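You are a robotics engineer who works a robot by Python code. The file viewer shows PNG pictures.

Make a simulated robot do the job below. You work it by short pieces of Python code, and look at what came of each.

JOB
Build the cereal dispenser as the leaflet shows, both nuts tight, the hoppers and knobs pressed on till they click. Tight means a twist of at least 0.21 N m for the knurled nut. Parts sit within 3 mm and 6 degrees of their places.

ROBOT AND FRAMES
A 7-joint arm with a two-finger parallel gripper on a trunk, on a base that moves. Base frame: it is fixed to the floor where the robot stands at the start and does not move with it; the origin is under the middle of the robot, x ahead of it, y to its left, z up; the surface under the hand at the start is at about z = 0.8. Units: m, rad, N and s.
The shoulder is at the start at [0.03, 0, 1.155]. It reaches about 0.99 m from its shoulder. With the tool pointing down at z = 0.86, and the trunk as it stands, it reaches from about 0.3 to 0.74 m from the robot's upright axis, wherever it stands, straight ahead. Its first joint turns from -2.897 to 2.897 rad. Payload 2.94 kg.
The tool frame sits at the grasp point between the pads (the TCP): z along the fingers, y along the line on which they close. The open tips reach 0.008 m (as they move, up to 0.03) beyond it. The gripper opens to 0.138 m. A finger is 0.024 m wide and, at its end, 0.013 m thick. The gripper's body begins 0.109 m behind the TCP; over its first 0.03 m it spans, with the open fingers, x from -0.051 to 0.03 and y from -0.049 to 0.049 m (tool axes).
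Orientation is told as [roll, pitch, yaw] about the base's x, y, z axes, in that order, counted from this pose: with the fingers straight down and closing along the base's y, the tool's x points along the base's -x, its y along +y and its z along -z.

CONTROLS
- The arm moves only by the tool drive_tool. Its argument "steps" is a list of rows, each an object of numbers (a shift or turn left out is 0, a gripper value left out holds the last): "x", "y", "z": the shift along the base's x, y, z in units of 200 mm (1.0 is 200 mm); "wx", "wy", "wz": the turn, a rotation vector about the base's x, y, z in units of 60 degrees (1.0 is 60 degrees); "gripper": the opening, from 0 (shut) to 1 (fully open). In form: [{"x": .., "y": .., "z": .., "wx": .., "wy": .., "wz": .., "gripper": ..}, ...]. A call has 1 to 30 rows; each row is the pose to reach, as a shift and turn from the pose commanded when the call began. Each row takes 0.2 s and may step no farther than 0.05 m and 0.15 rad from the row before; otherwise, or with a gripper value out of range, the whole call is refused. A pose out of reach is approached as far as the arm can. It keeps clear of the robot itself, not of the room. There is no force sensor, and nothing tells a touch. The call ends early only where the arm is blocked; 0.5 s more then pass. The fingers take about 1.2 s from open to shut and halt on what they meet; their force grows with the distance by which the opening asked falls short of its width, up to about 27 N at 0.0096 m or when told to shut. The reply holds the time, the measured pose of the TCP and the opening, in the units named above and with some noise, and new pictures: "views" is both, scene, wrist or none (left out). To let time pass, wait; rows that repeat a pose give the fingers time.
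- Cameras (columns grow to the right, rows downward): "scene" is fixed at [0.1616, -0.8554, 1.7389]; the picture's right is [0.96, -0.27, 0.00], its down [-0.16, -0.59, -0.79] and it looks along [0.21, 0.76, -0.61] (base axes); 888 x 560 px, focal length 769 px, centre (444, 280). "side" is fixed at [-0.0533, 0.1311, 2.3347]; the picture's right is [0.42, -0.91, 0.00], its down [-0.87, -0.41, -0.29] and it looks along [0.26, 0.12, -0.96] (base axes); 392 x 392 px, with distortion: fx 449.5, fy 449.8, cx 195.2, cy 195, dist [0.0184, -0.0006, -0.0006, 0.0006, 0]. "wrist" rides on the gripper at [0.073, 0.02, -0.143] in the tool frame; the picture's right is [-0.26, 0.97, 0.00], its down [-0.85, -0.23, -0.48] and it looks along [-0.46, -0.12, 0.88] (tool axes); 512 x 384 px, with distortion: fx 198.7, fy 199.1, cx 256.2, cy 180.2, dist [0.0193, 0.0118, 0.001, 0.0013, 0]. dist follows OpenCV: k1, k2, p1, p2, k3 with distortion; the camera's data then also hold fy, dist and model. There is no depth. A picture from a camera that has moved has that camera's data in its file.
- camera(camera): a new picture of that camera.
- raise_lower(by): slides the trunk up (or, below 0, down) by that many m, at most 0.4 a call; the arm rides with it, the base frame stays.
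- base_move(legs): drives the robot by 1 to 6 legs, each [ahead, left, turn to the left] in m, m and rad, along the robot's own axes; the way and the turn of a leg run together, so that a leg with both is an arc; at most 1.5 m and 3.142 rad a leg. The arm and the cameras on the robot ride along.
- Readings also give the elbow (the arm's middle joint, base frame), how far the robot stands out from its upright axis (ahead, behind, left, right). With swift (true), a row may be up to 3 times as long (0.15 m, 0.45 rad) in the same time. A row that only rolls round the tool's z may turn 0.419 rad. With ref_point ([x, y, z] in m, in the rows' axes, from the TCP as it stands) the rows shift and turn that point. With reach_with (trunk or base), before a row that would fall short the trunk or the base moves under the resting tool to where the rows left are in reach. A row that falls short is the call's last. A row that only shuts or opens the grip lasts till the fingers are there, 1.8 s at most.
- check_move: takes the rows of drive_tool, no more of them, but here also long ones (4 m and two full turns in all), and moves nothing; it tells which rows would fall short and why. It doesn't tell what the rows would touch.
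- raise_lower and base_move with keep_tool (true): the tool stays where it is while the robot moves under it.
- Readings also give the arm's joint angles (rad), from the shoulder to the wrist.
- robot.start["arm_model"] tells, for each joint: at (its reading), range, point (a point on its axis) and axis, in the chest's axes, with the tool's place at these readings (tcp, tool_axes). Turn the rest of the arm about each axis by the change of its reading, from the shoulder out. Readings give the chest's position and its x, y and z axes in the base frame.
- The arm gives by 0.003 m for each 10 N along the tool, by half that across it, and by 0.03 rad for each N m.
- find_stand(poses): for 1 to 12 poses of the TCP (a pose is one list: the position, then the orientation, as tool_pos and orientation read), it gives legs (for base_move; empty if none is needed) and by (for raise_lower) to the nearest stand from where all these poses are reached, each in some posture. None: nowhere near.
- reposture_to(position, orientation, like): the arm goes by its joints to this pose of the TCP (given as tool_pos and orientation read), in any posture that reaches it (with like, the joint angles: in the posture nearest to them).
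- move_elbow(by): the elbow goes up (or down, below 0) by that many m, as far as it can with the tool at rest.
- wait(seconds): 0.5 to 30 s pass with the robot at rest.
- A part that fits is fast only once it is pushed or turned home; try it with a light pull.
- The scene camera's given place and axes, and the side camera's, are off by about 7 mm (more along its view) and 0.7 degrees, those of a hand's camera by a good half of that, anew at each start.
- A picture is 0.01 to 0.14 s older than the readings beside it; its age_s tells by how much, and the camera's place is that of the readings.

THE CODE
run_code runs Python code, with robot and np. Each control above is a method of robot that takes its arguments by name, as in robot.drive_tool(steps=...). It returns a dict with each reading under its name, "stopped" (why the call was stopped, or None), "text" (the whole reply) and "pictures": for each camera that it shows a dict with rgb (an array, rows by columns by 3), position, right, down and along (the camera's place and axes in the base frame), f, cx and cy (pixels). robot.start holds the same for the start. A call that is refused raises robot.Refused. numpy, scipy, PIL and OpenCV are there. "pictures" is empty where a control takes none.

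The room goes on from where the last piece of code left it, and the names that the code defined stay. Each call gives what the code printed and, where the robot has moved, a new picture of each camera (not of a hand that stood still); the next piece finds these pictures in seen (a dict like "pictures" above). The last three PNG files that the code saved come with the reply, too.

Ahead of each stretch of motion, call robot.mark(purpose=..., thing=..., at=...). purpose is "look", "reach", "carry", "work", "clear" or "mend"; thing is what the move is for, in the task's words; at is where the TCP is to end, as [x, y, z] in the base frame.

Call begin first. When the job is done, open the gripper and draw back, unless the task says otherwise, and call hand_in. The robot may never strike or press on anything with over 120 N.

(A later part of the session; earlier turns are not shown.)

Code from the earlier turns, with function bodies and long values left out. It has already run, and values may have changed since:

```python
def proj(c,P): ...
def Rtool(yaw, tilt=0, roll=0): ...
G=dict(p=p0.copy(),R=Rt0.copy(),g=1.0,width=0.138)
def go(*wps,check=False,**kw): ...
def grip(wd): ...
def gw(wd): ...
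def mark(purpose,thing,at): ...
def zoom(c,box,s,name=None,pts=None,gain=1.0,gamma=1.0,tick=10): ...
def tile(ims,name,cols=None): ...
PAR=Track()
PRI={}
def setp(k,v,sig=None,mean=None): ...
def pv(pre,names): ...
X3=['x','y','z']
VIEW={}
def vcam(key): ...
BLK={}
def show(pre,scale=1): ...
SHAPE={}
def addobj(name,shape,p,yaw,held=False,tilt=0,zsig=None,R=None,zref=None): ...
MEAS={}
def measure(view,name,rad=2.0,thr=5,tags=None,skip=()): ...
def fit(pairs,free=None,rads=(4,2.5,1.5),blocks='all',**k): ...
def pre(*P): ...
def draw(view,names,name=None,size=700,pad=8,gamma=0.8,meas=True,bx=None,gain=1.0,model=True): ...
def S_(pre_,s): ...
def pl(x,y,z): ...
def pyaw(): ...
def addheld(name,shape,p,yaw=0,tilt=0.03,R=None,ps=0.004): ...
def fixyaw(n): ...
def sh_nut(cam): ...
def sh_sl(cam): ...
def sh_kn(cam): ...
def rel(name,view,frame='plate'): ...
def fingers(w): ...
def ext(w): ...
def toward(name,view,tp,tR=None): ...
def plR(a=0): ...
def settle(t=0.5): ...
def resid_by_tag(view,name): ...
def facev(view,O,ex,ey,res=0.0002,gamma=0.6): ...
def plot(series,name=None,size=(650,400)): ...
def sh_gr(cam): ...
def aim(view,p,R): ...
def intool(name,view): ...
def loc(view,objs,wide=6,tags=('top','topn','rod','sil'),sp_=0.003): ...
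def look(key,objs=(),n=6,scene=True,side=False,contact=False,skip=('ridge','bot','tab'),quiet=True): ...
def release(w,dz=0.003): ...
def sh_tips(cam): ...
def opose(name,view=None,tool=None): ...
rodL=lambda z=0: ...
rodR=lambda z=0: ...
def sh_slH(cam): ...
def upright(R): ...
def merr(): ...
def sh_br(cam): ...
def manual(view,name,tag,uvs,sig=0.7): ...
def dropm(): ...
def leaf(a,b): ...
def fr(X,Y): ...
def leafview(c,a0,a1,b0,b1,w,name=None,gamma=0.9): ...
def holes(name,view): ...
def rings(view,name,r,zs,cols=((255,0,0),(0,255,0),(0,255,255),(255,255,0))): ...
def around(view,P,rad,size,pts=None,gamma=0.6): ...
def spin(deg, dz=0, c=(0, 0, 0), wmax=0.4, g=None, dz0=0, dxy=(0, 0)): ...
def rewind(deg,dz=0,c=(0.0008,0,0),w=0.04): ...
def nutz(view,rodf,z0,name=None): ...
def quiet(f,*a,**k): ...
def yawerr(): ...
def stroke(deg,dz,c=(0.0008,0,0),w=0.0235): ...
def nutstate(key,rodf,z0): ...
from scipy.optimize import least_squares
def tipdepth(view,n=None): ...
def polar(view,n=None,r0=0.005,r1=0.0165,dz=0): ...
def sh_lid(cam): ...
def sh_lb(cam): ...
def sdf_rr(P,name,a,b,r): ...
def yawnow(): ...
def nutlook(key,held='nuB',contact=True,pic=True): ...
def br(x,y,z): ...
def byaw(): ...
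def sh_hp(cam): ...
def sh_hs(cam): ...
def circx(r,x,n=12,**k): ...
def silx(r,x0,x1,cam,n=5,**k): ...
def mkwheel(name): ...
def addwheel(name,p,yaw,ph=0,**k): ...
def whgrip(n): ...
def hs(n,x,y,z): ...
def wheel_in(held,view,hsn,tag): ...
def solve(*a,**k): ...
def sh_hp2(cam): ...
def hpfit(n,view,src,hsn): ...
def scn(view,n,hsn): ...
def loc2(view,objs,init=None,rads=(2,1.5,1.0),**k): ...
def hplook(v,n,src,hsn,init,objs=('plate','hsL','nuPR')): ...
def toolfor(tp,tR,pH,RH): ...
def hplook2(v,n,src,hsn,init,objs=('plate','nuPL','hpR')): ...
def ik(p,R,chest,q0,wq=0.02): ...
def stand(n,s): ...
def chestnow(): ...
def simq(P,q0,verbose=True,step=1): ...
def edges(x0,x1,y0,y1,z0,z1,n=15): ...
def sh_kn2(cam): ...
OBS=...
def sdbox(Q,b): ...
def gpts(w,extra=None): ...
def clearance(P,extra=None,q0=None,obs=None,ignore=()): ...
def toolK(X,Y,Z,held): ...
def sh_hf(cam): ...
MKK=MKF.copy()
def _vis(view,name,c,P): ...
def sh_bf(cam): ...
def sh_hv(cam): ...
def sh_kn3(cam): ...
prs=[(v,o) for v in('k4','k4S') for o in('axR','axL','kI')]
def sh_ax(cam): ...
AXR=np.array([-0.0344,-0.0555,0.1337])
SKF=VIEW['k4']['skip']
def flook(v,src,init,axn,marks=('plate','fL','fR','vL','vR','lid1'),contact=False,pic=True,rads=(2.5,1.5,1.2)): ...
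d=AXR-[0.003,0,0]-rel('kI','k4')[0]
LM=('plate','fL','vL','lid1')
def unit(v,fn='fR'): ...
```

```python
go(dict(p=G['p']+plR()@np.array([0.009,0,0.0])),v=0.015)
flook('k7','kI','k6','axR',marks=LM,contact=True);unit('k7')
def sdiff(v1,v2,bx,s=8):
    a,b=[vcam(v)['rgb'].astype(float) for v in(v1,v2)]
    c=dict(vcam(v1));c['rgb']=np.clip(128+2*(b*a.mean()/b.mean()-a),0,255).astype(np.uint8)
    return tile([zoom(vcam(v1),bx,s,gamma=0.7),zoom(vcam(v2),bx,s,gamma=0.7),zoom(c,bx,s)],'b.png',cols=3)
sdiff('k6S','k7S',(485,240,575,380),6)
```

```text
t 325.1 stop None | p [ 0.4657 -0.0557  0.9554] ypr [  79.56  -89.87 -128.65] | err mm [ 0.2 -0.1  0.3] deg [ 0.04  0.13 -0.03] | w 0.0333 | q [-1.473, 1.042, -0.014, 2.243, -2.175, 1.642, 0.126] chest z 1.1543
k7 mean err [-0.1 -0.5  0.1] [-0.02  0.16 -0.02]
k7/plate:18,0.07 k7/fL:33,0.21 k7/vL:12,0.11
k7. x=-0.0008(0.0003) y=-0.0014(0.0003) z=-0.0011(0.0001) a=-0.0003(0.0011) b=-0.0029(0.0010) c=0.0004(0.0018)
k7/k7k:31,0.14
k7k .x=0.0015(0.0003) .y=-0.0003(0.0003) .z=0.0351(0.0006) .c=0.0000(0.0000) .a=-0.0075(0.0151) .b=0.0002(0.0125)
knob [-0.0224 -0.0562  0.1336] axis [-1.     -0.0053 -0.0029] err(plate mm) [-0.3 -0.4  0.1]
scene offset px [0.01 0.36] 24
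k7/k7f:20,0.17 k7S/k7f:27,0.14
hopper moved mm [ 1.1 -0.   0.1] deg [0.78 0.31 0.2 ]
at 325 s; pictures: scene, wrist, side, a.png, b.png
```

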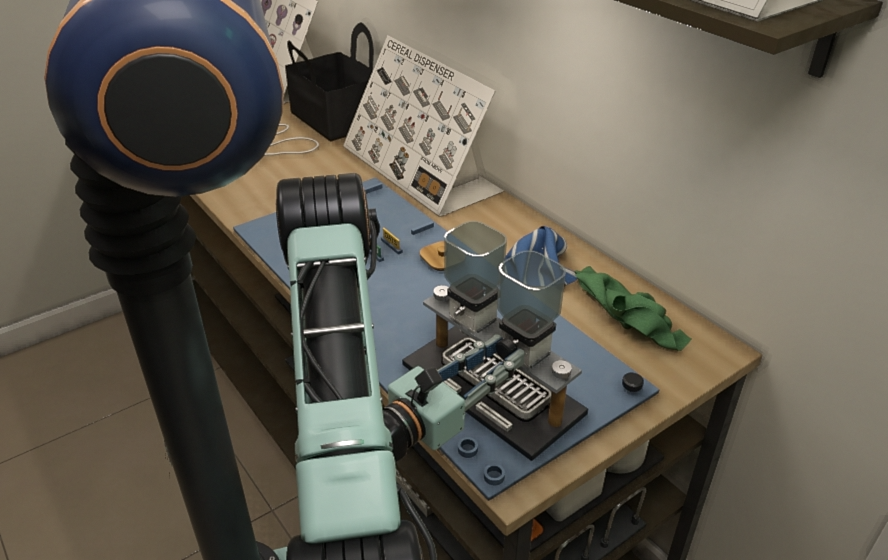

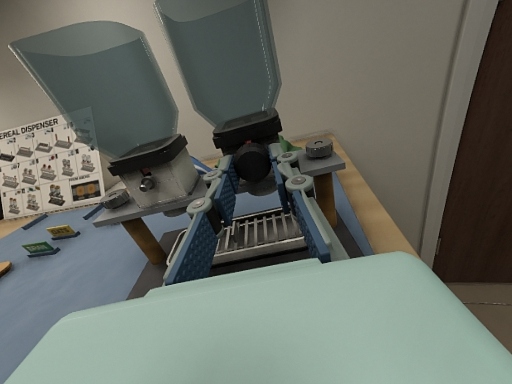

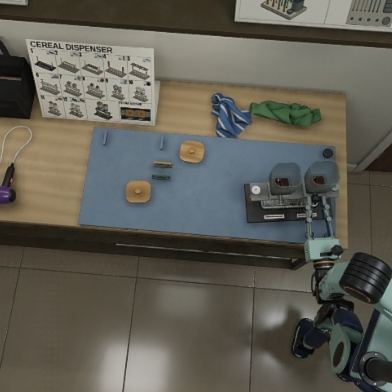

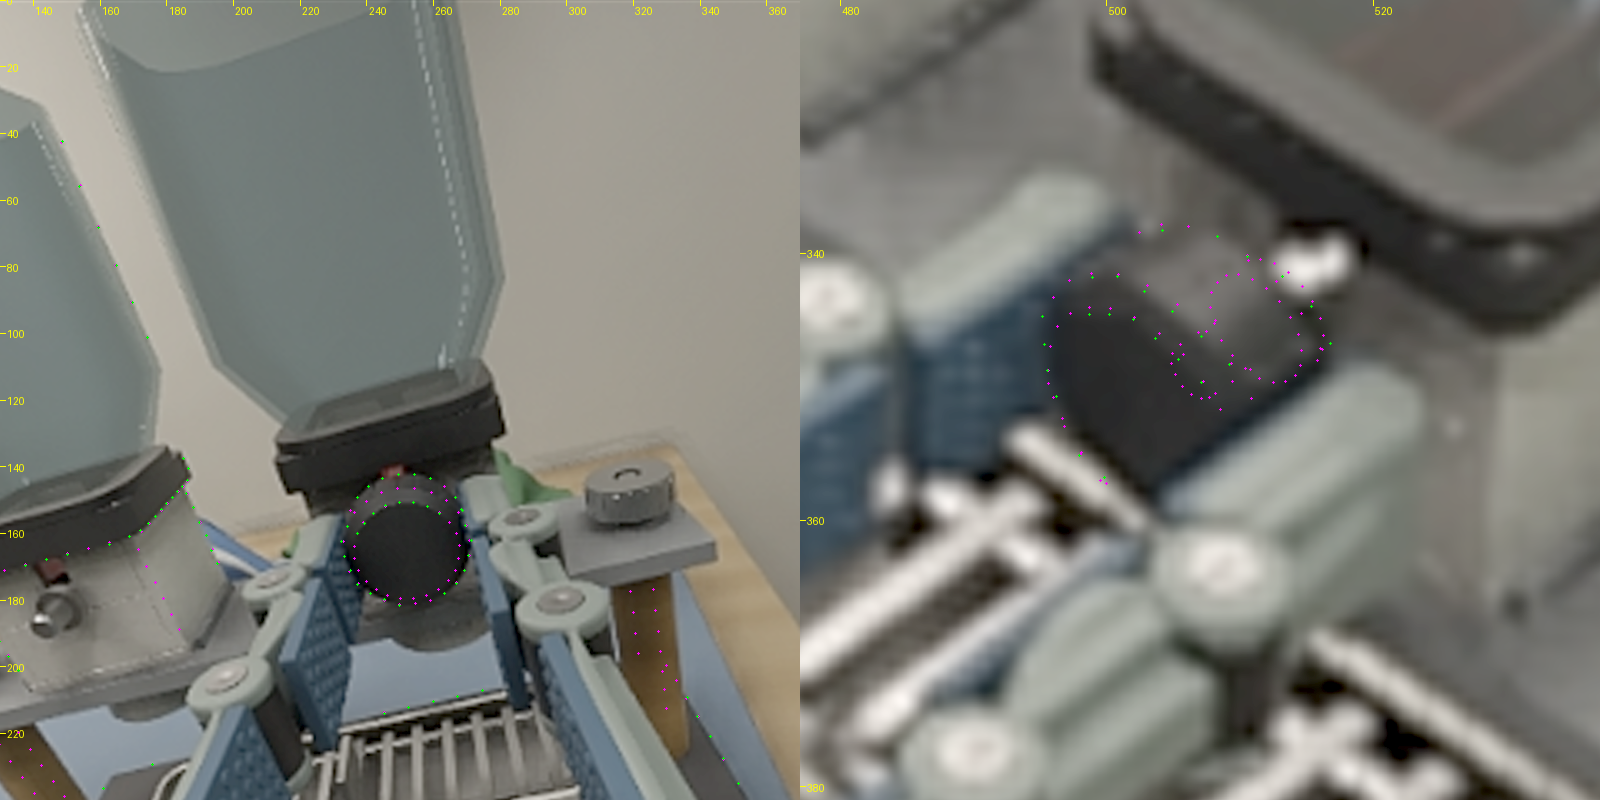

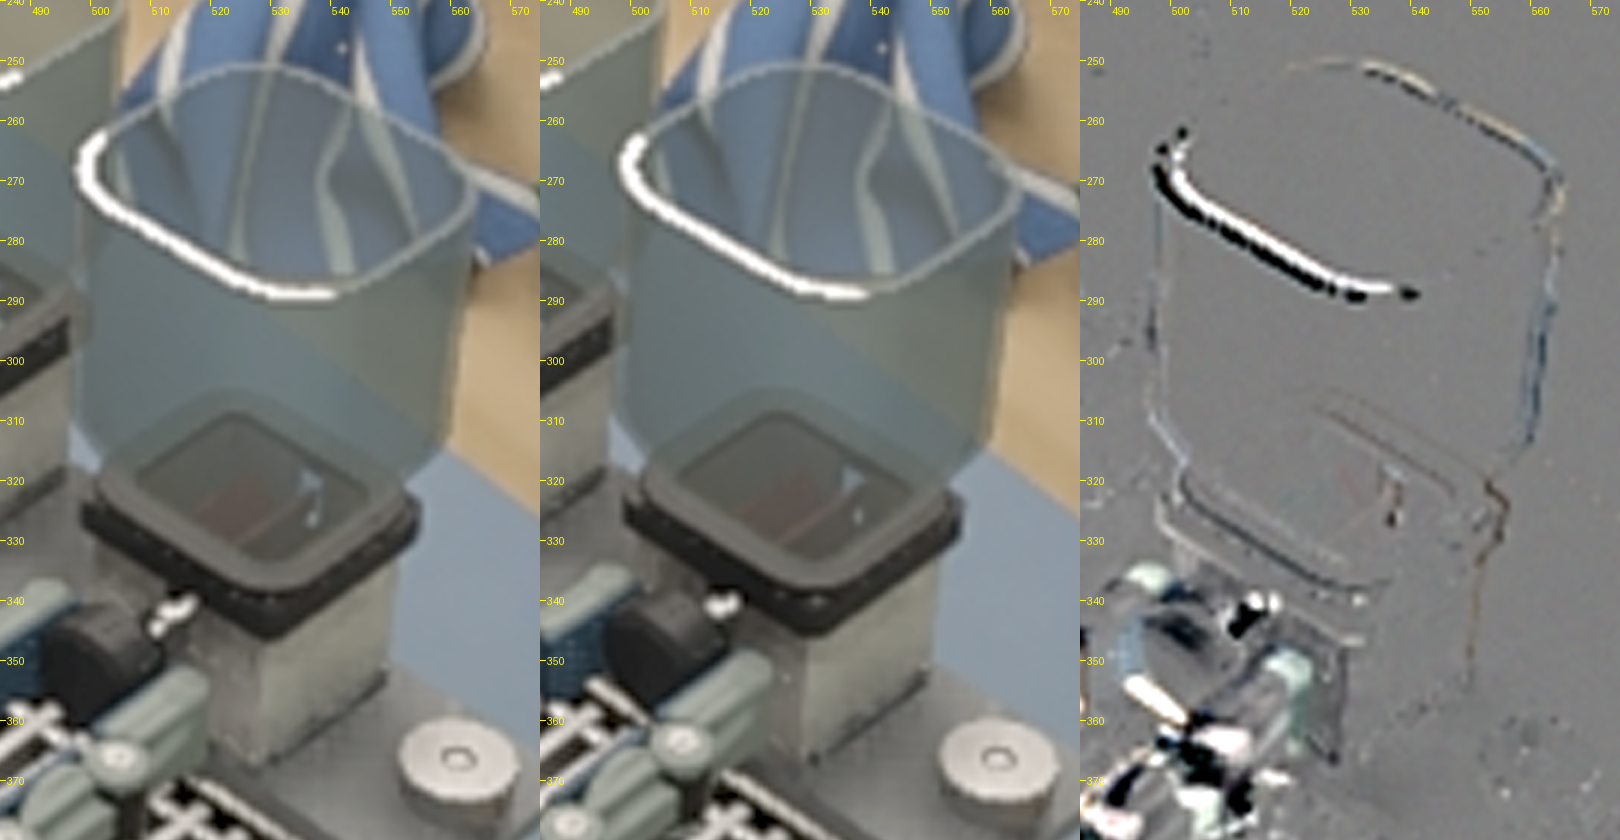

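```python
go(dict(p=G['p']+plR()@np.array([0.004,0,-0.0005])),v=0.012)
flook('k8','kI','k7','axR',marks=LM,contact=True);unit('k8')
sdiff('k7S','k8S',(485,240,575,380),6)
```

```text
t 325.7 stop None | p [ 0.4663 -0.0552  0.9555] ypr [  63.71  -89.84 -144.48] | err mm [-2.8 -1.6  0.9] deg [ 0.06  0.08 -0.05] | w 0.0333 | q [-1.471, 1.044, -0.016, 2.239, -2.176, 1.641, 0.124] chest z 1.1538
k8 mean err [-2.8 -2.6  0.8] [ 0.01  0.07 -0.12]
k8/plate:20,0.07 k8/fL:31,0.18 k8/vL:12,0.10
k8. x=-0.0012(0.0003) y=-0.0008(0.0003) z=-0.0010(0.0001) a=0.0003(0.0011) b=-0.0031(0.0009) c=0.0007(0.0018)
k8/k8k:33,0.13
k8k .x=0.0015(0.0003) .y=-0.0004(0.0003) .z=0.0351(0.0006) .c=0.0000(0.0000) .a=-0.0117(0.0150) .b=0.0004(0.0124)
knob [-0.0219 -0.056   0.134 ] axis [-1.     -0.0079 -0.0053] err(plate mm) [-3.7 -0.9  0.8]
scene offset px [-0.06 -0.03] 27
k8/k8f:20,0.20 k8S/k8f:28,0.13
hopper moved mm [ 1.2 -0.   0.1] deg [0.8  0.35 0.31]
at 326 s; pictures: scene, wrist, side, a.png, b.png
```

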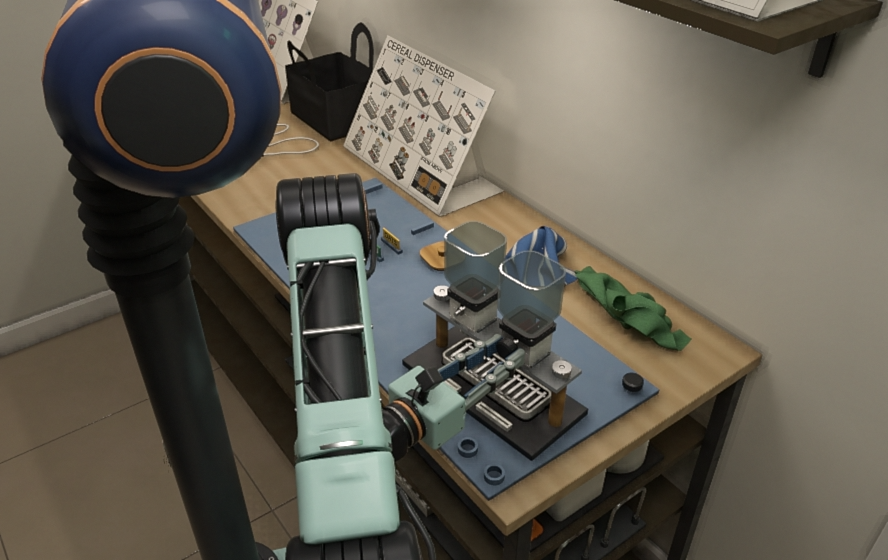

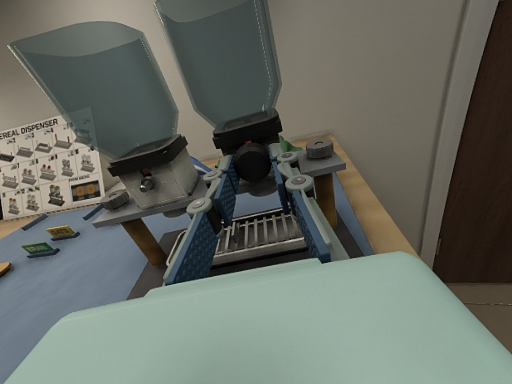

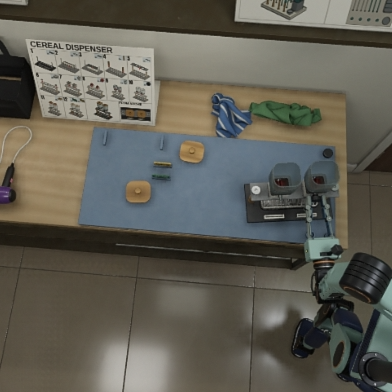

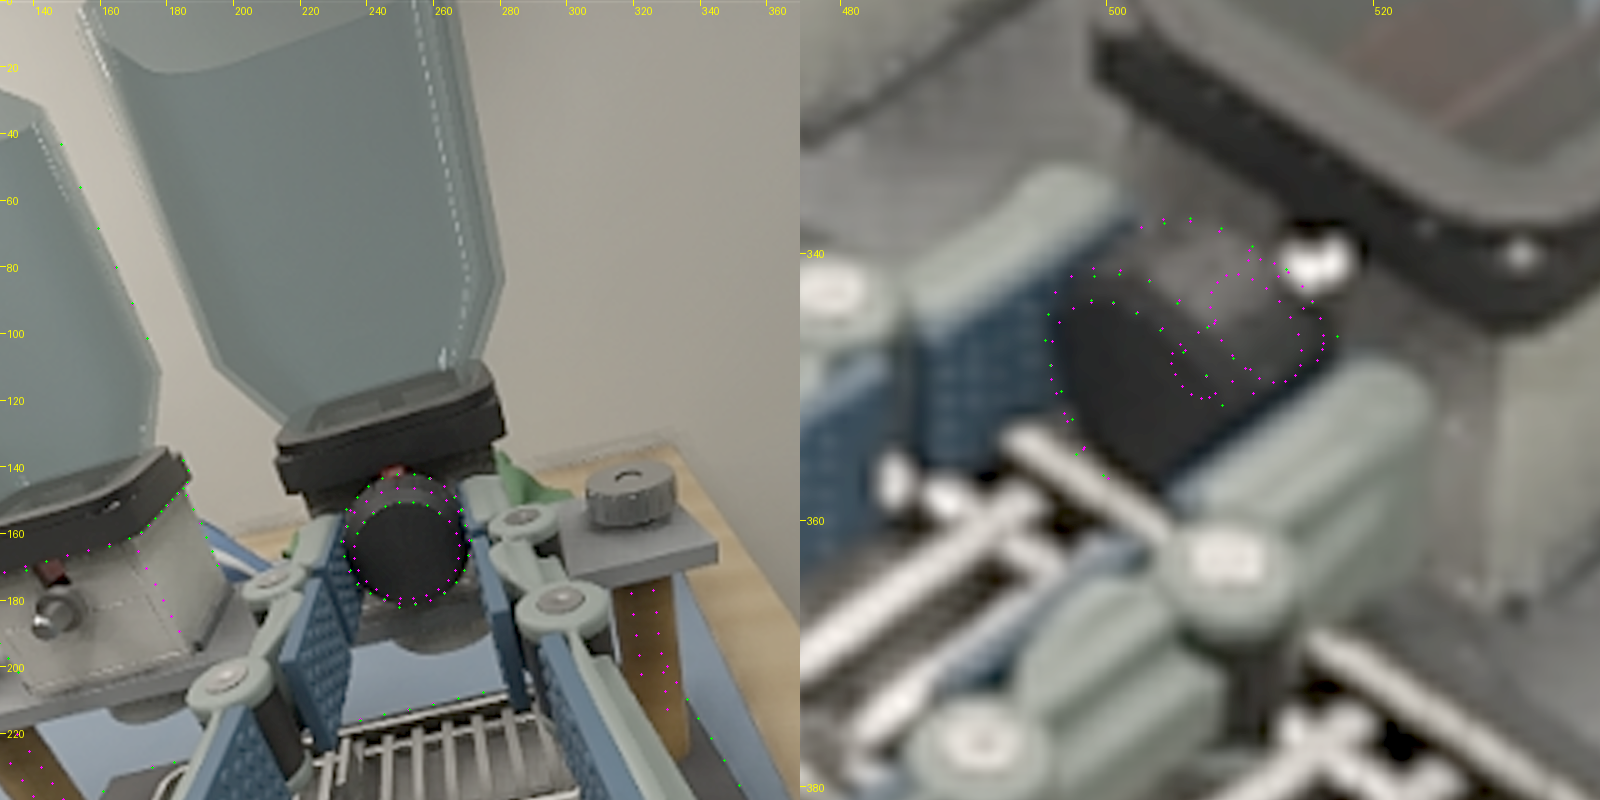

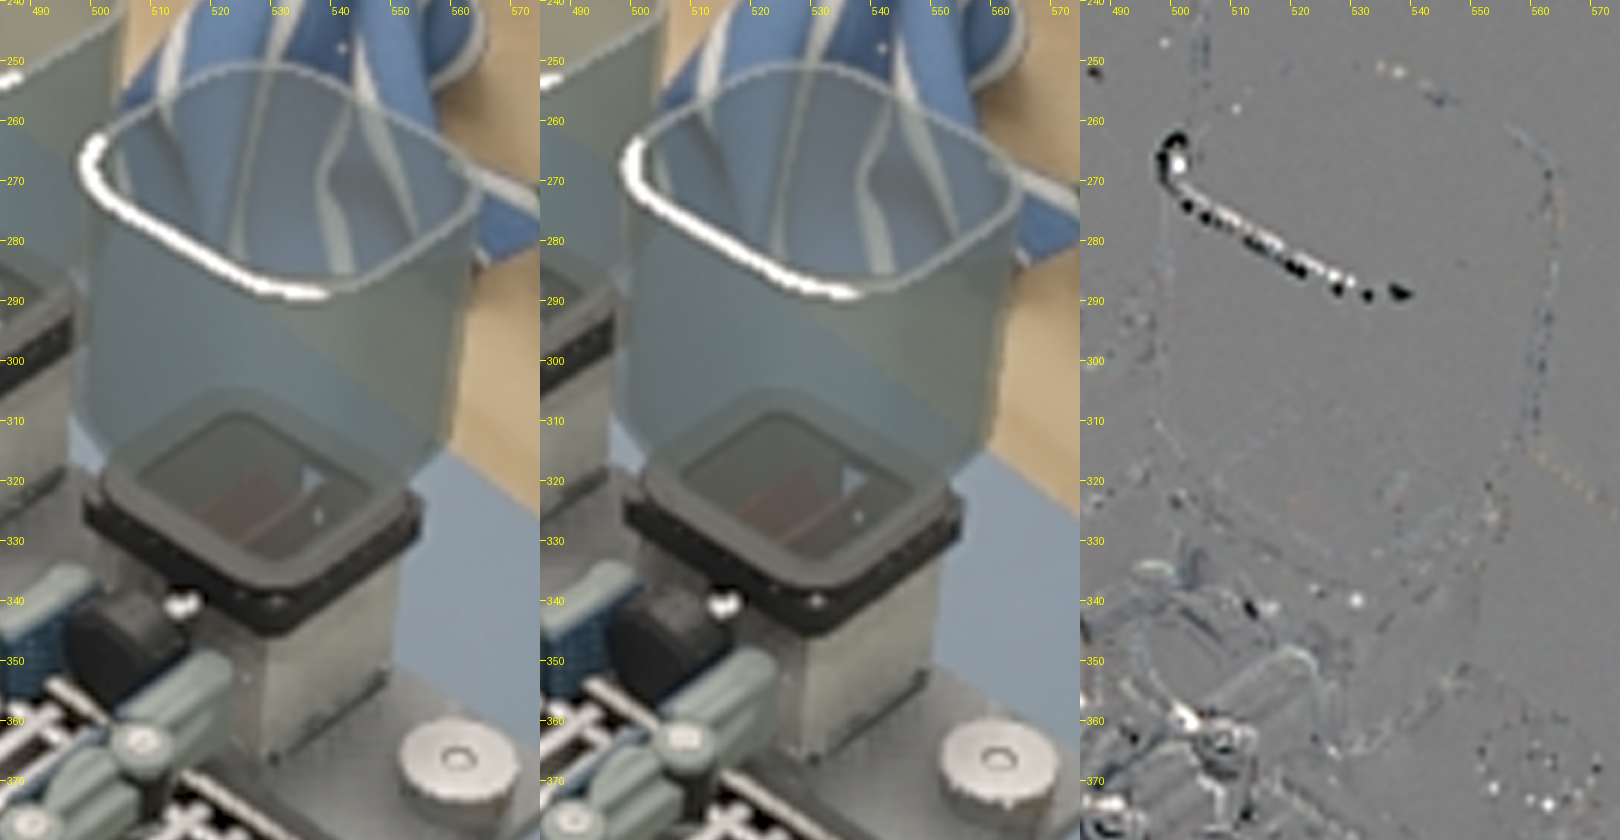

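```python
go(dict(p=G['p']+plR()@np.array([0.002,0,-0.0002])),v=0.012)
flook('k9','kI','k8','axR',marks=LM,contact=True);unit('k9')
sdiff('k8S','k9S',(400,240,600,460),2.7)
```

```text
t 326.4 stop None | p [ 0.4673 -0.0532  0.9559] ypr [  39.89  -89.58 -168.23] | err mm [-3.5 -0.5  1.5] deg [ 0.19 -0.18 -0.12] | w 0.0333 | q [-1.471, 1.047, -0.017, 2.234, -2.176, 1.642, 0.122] chest z 1.1538
k9 mean err [-3.8 -2.4  1.4] [ 0.11 -0.2  -0.11]
k9/plate:19,0.04 k9/fL:31,0.19 k9/vL:11,0.08
k9. x=-0.0009(0.0003) y=-0.0014(0.0003) z=-0.0010(0.0001) a=-0.0001(0.0011) b=-0.0019(0.0010) c=0.0000(0.0018)
k9/k9k:34,0.10
k9k .x=0.0016(0.0003) .y=-0.0004(0.0003) .z=0.0349(0.0006) .c=0.0000(0.0000) .a=-0.0064(0.0149) .b=-0.0050(0.0121)
knob [-0.0208 -0.0561  0.1345] axis [-1.     -0.0022 -0.0035] err(plate mm) [-4.5 -0.4  1.4]
scene offset px [-0.38 -0.17] 24
k9/k9f:19,0.13 k9S/k9f:28,0.18
hopper moved mm [ 1.9 -0.4  1. ] deg [ 0.22 -0.12 -0.02]
at 326 s; pictures: scene, wrist, side, a.png, b.png
```

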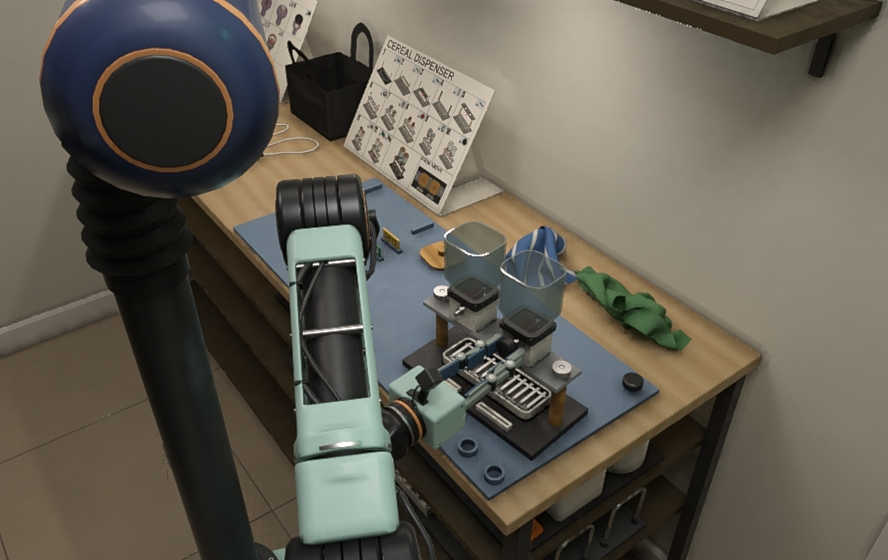

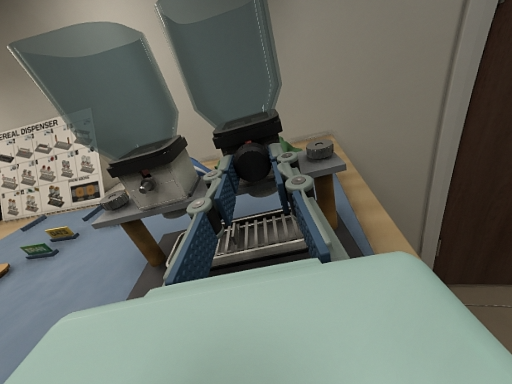

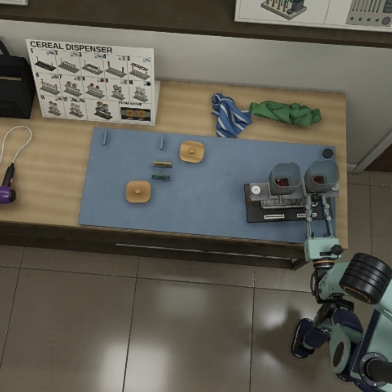

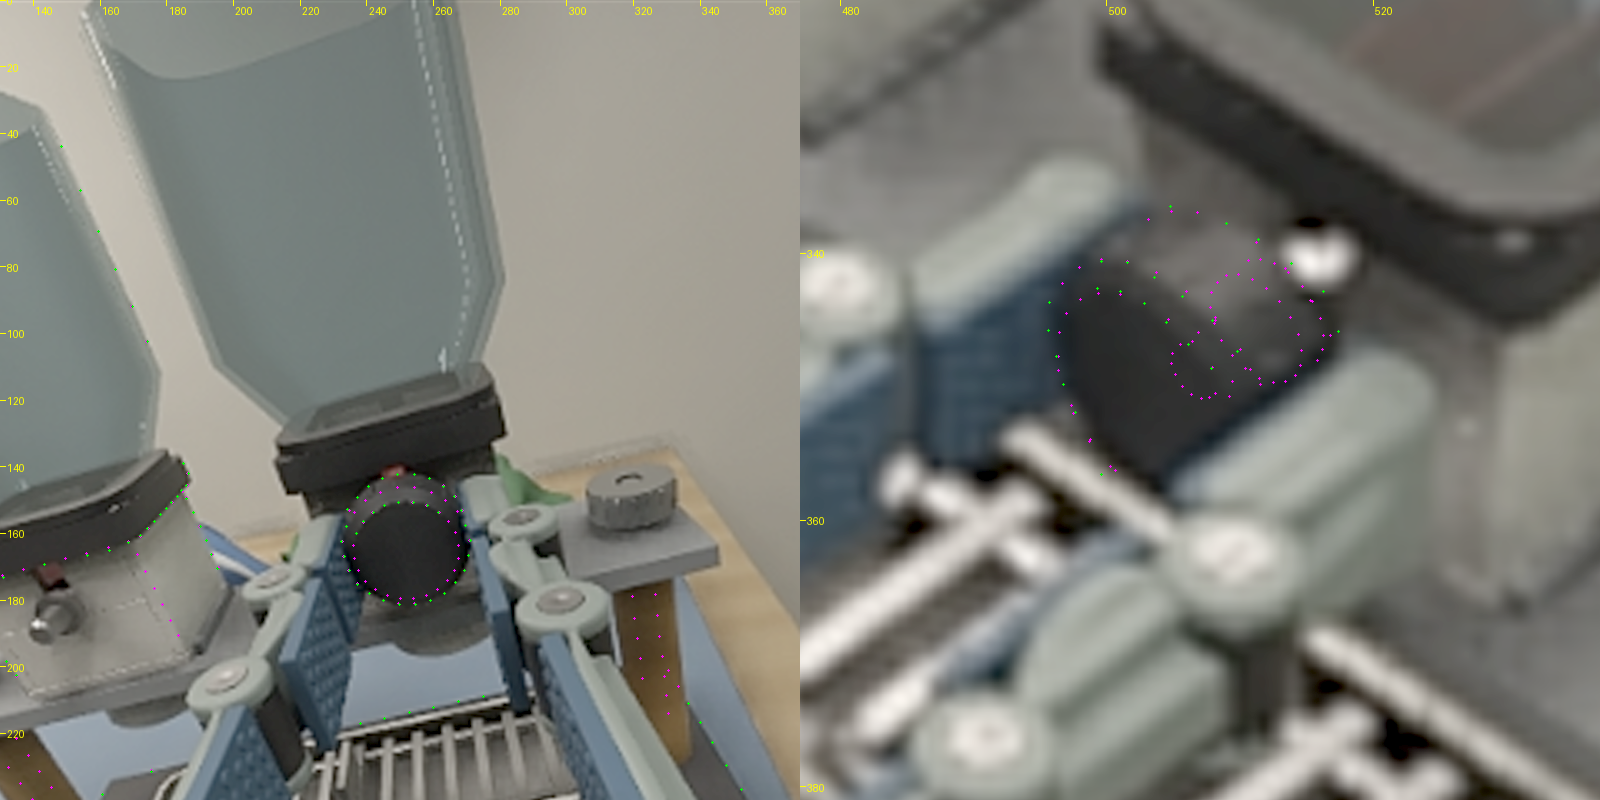

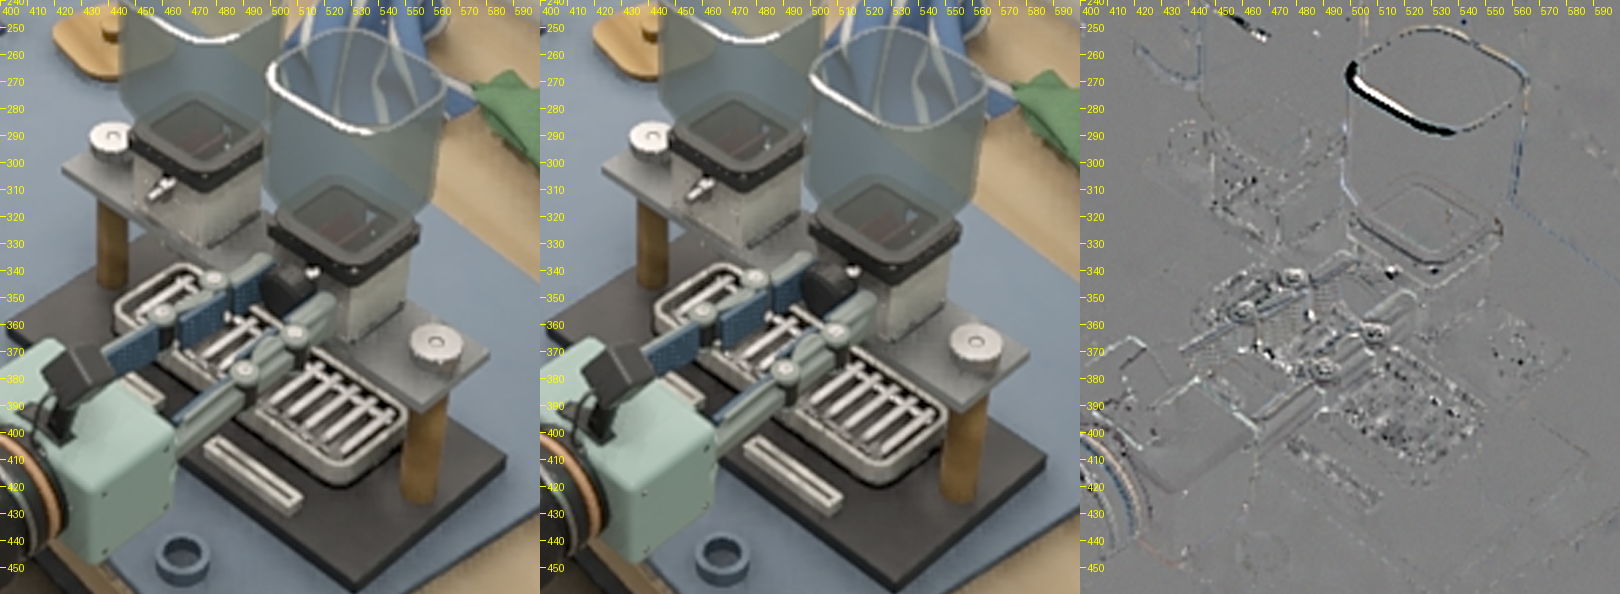

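```python
go(dict(p=G['p']+plR()@np.array([-0.0100,0,0.0007])),v=0.02)
flook('k10','kI','k8','axR',marks=LM,contact=True);unit('k10')
tile([zoom(vcam(v+'S'),(488,305,548,365),8,gamma=0.6) for v in('k6','k8','k10')],'b.png',cols=3)
```

```text
t 327.4 stop None | p [ 0.4633 -0.056   0.9556] ypr [  70.75  -89.79 -137.5 ] | err mm [1.3 1.4 0.5] deg [0.12 0.08 0.01] | w 0.0333 | q [-1.478, 1.04, -0.009, 2.246, -2.166, 1.646, 0.126] chest z 1.1545
k10 mean err [1.2 0.7 0.4] [ 0.08  0.13 -0.03]
k10/plate:19,0.04 k10/fL:34,0.13 k10/vL:12,0.19
k10. x=-0.0013(0.0003) y=-0.0011(0.0003) z=-0.0007(0.0001) a=-0.0014(0.0011) b=-0.0009(0.0010) c=-0.0002(0.0017)
k10/k10k:34,0.12
k10k .x=0.0017(0.0003) .y=-0.0003(0.0003) .z=0.0347(0.0006) .c=0.0000(0.0000) .a=-0.0045(0.0149) .b=-0.0023(0.0120)
knob [-0.0254 -0.0553  0.1344] axis [-1.     -0.0015  0.0006] err(plate mm) [1.4 0.1 0.4]
scene offset px [-0.22  0.17] 25
k10/k10f:19,0.21 k10S/k10f:29,0.24
hopper moved mm [ 0.3  0.9 -0.1] deg [1.67 0.72 0.5 ]
at 328 s; pictures: scene, wrist, side, a.png, b.png
```

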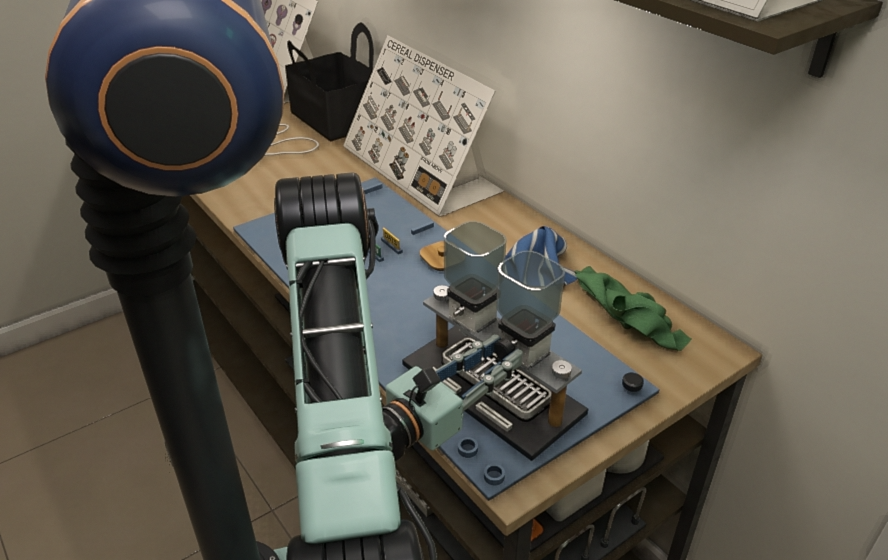

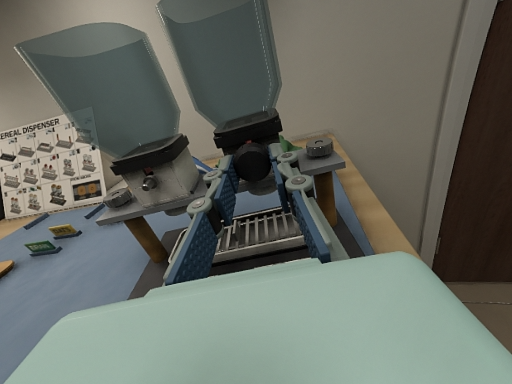

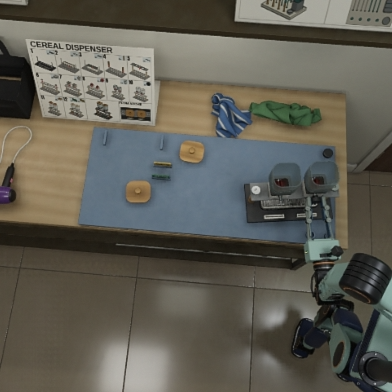

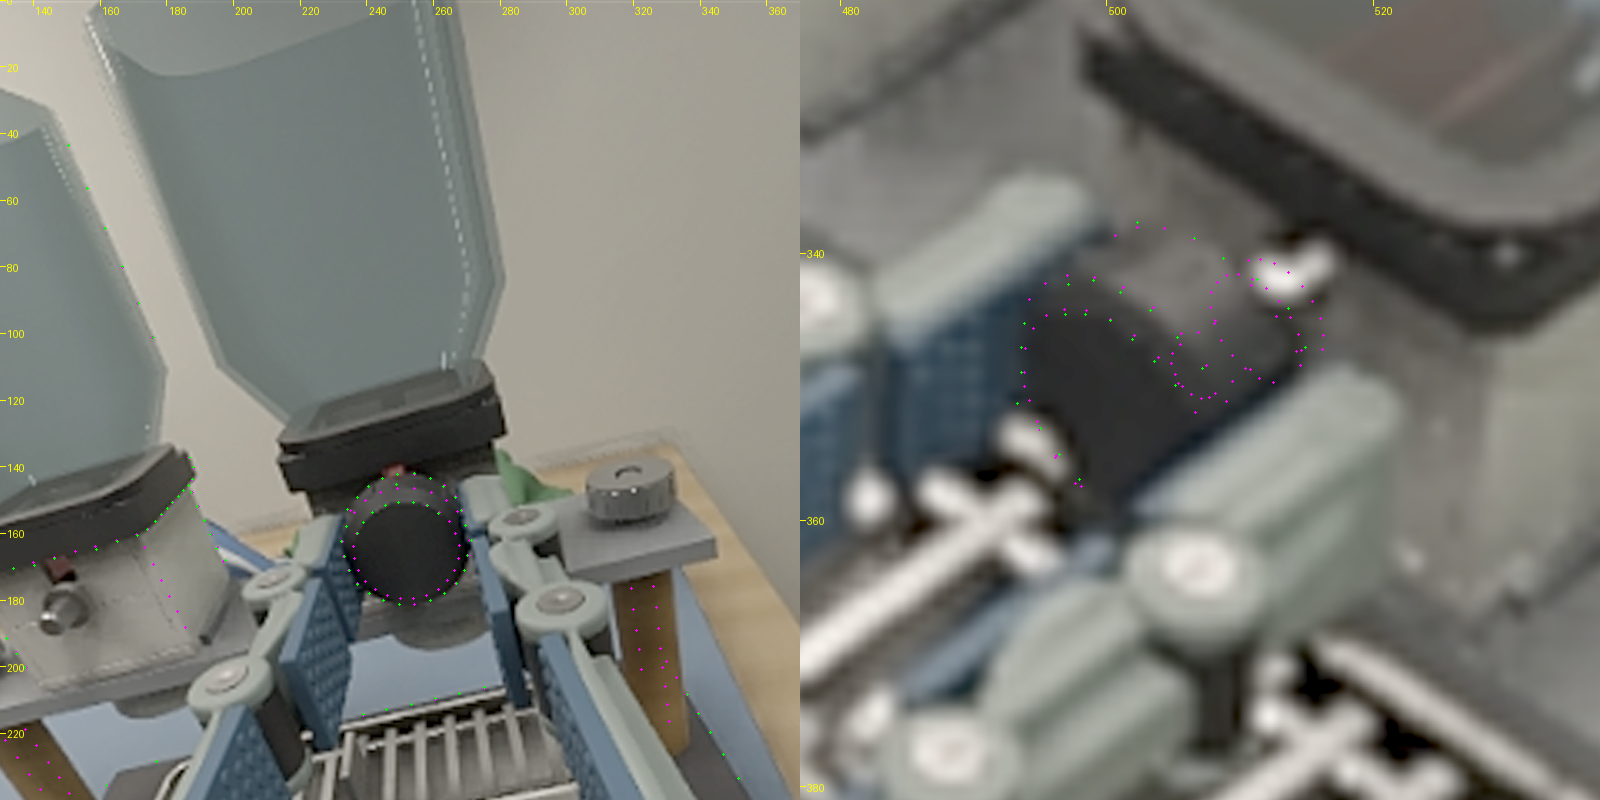

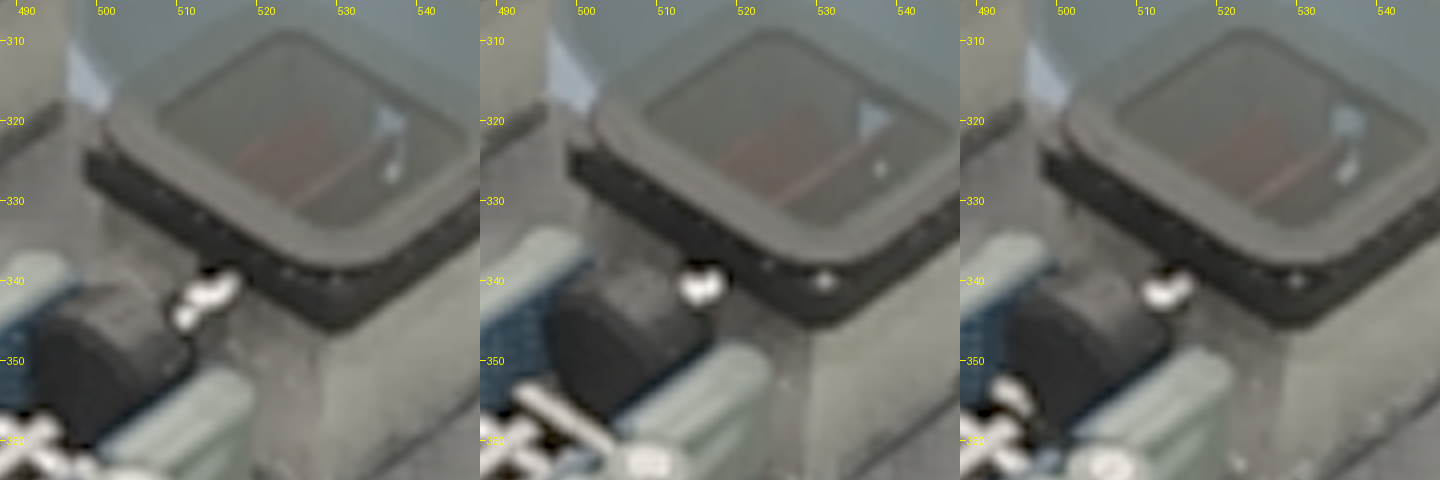

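```python
go(dict(p=G['p']+plR()@np.array([-0.0022,0,0])),v=0.015)
flook('k11','kI','k10','axR',marks=LM,contact=True,pic=False);unit('k11')
tile([zoom(vcam(v+'S'),(488,305,548,365),8,gamma=0.6) for v in('k8','k10','k11')],'b.png',cols=3)
```

```text
t 327.9 stop None | p [ 0.4614 -0.0565  0.9563] ypr [  60.06  -89.85 -148.22] | err mm [1.3 2.1 1.2] deg [0.05 0.08 0.03] | w 0.0333 | q [-1.48, 1.04, -0.009, 2.248, -2.164, 1.649, 0.127] chest z 1.1546
k11 mean err [1.4 1.3 1.1] [ 0.02  0.1  -0.08]
k11/plate:19,0.04 k11/fL:32,0.11 k11/vL:12,0.15
k11. x=-0.0007(0.0003) y=-0.0010(0.0003) z=-0.0015(0.0001) a=-0.0006(0.0011) b=-0.0003(0.0010) c=-0.0002(0.0017)
k11/k11k:35,0.11
k11k .x=0.0017(0.0003) .y=-0.0003(0.0003) .z=0.0347(0.0006) .c=0.0000(0.0000) .a=-0.0070(0.0148) .b=-0.0031(0.0119)
knob [-0.0266 -0.0551  0.1343] axis [-1.     -0.003   0.0015] err(plate mm) [1.8 0.5 1.1]
scene offset px [-0.12  0.04] 26
k11/k11f:20,0.20 k11S/k11f:28,0.16
hopper moved mm [-0.   0.7  0.2] deg [0.99 0.2  0.32]
at 328 s; pictures: scene, wrist, side, b.png
```

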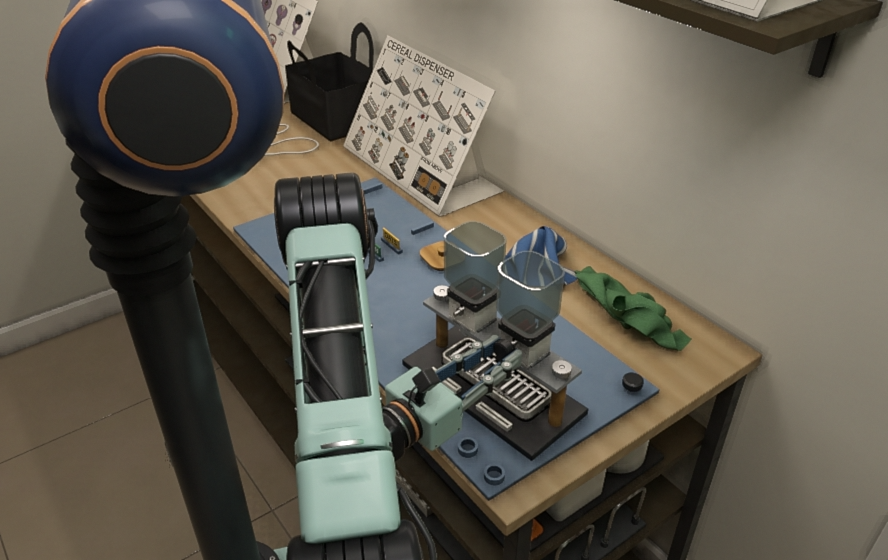

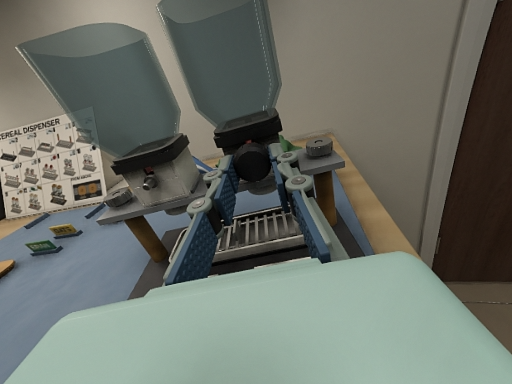

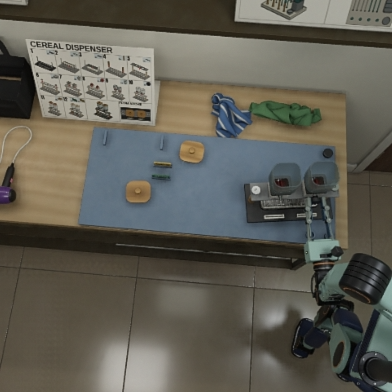

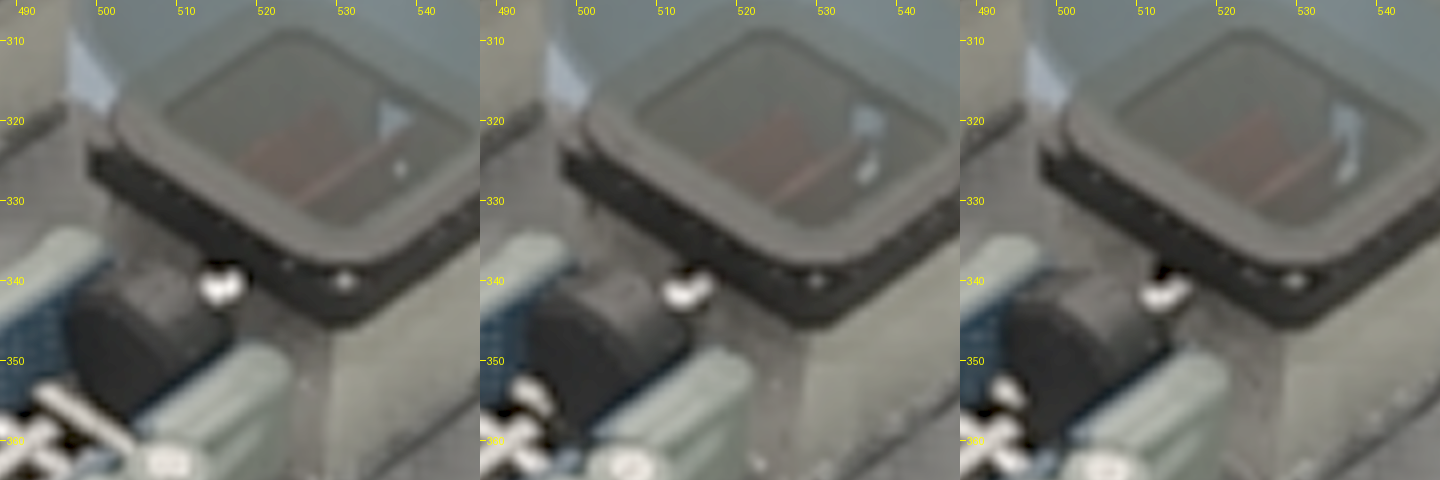

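```python
from scipy.ndimage import map_coordinates as mc
def track(v1,v2,bx,init=(0,0),ch=None):
    a,b=[vcam(v)['rgb'].astype(float) for v in(v1,v2)]
    a,b=[(x.mean(2) if ch is None else x@np.array(ch)) for x in(a,b)]
    yy,xx=np.mgrid[bx[1]:bx[3]+.01:.5,bx[0]:bx[2]+.01:.5];A=mc(a,[yy,xx],order=3)
    def f(d):
        B=mc(b,[yy+d[1],xx+d[0]],order=3);return (B*d[2]+d[3]-A).ravel()
    s=least_squares(f,[init[0],init[1],1,0],loss='soft_l1',f_scale=5);return s.x[:2].round(2)
ex=proj(vcam('k8S'),np.array([pl(-0.024,-0.056,0.134),pl(-0.025,-0.056,0.134)]));print('px per mm toward front',(ex[1]-ex[0]).round(2))
for v,i in(('k7',0),('k9',0),('k10',-1.5),('k11',-2)):
    print(v,'knob',track('k8S',v+'S',(496,339,507,351),(i,-i*.7)),'collar',track('k8S',v+'S',(512,338.5,516,343.5),(i,-i*.7)),'wheel',track('k8S',v+'S',(520,317,533,329),(i,-i*.7),ch=(1,-.5,-.5)),'hopper',track('k8S',v+'S',(520,334,545,348)),'finger',track('k8S',v+'S',(502,358,514,368),(i,-i*.7)))
```

```text
px per mm toward front [-0.45  0.31]
k7 knob [-0.55  0.55] collar [-0.47  0.09] wheel [ 0.33 -0.11] hopper [-0.13  0.02] finger [-0.4   0.49]
k9 knob [ 0.24 -0.57] collar [ 0.28 -0.56] wheel [ 0.51 -0.46] hopper [ 0.37 -0.62] finger [ 0.2  -0.51]
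k10 knob [-2.32  0.62] collar [-2.17  0.7 ] wheel [-0.93 -0.05] hopper [-0.9   0.09] finger [-2.22  0.64]
k11 knob [-2.84  0.87] collar [-2.58  1.03] wheel [-1.4   0.04] hopper [-0.99  0.12] finger [-2.75  0.99]
at 328 s; pictures: none, as the robot has not moved
```

```python
go(dict(p=G['p']+plR()@np.array([0.0040,-0.0003,0.0002])),v=0.015)
flook('k12','kI','k10','axR',marks=LM,contact=True,pic=False)
mark('clear','knob',G['p']+plR()@np.array([-0.05,0,0]))
grip(0.052)
k2p=opose('kb')[0];psi=130.0
W=(dict(p=G['p']+plR()@np.array([-0.05,0,0]),v=0.12,b=0.02),dict(p=pl(-0.115,-0.11,0.165),R=Rtool(198,-50),b=0.05),dict(p=pl(-0.04,-0.19,0.19),R=Rtool(170,-15),b=0.05),dict(p=pl(0.13,-0.18,0.15),R=Rtool(136,0),g=gw(0.056),b=0.05),dict(p=k2p+[0,0,0.08],R=Rtool(psi),v=0.15))
P=go(*W,check=True,w=0.62)
OBS['knR']=(-.047,-.03,-.073,-.039,.117,.151)
simq(P,G['q'],step=3);clearance(P[3:])
```

```text
t 328.7 stop None | p [ 0.4655 -0.0538  0.9565] ypr [  84.17  -89.9  -124.12] | err mm [1.7 3.  1.2] deg [0.02 0.14 0.06] | w 0.0333 | q [-1.477, 1.04, -0.012, 2.244, -2.171, 1.644, 0.124] chest z 1.1546
k12 mean err [0.7 1.3 0.8] [-0.01  0.13 -0.  ]
k12/plate:19,0.04 k12/fL:32,0.18 k12/vL:12,0.11
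k12. x=-0.0005(0.0003) y=-0.0016(0.0003) z=-0.0014(0.0001) a=-0.0001(0.0011) b=-0.0009(0.0010) c=-0.0001(0.0018)
k12/k12k:34,0.09
k12k .x=0.0015(0.0003) .y=-0.0003(0.0003) .z=0.0350(0.0006) .c=0.0000(0.0000) .a=-0.0037(0.0148) .b=-0.0043(0.0121)
knob [-0.023  -0.0556  0.1342] axis [-1.     -0.0012  0.0026] err(plate mm) [1.3 0.9 0.8]
scene offset px [-0.49  0.01] 27
t 329.4 stop None | p [ 0.4656 -0.0539  0.9565] ypr [  81.15  -89.89 -127.14] | err mm [1.8 3.  1.2] deg [0.02 0.13 0.04] | w 0.052 | q [-1.477, 1.04, -0.012, 2.243, -2.171, 1.642, 0.124] chest z 1.1546
25 rows: every row is in reach
0 tcp [-0.071 -0.055  0.133] q [-1.49  1.05  0.01  2.26 -2.14  1.67  0.14] e 0.000 d 0.364 elb [-0.33 -0.03  0.48]
3 tcp [-0.109 -0.067  0.14 ] q [-1.49  0.9   0.11  2.39 -2.06  1.57  0.11] e 0.000 d 0.323 elb [-0.34 -0.05  0.53]
6 tcp [-0.113 -0.094  0.156] q [-1.33  0.54  0.18  2.48 -1.96  1.11 -0.16] e 0.000 d 0.295 elb [-0.37 -0.15  0.62]
9 tcp [-0.101 -0.125  0.17 ] q [-1.15  0.3   0.17  2.39 -1.58  0.68 -0.66] e 0.000 d 0.325 elb [-0.4  -0.22  0.67]
12 tcp [-0.066 -0.162  0.181] q [-0.84  0.29  0.24  2.16 -0.89  0.61 -1.36] e 0.000 d 0.396 elb [-0.38 -0.26  0.67]
15 tcp [-0.016 -0.188  0.184] q [-0.6   0.45  0.32  1.83 -0.47  0.83 -1.7 ] e 0.000 d 0.488 elb [-0.32 -0.28  0.64]
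18 tcp [ 0.077 -0.183  0.163] q [-0.57  0.76  0.3   1.35 -0.32  1.05 -1.62] e 0.000 d 0.597 elb [-0.24 -0.28  0.57]
21 tcp [ 0.145 -0.173  0.118] q [-0.6   1.06  0.27  0.89 -0.26  1.22 -1.52] e 0.000 d 0.670 elb [-0.18 -0.27  0.48]
24 tcp [ 0.17  -0.162  0.067] q [-0.64  1.25  0.25  0.64 -0.25  1.26 -1.48] e 0.000 d 0.695 elb [-0.16 -0.25  0.41]
{'hpR': (0.017, 8), 'hpL': (0.062, 0), 'hsR': (0.039, 7), 'hsL': (0.08, 0), 'axR': (0.043, 2), 'axL': (0.091, 0), 'br': (0.044, 13), 'nuR': (0.028, 13), 'nuL': (0.154, 0), 'tray': (0.089, 20), 'plate': (0.065, 21), 'table': (0.05, 21), 'knR': (0.027, 5)}
at 329 s; pictures: scene, wrist, side
```

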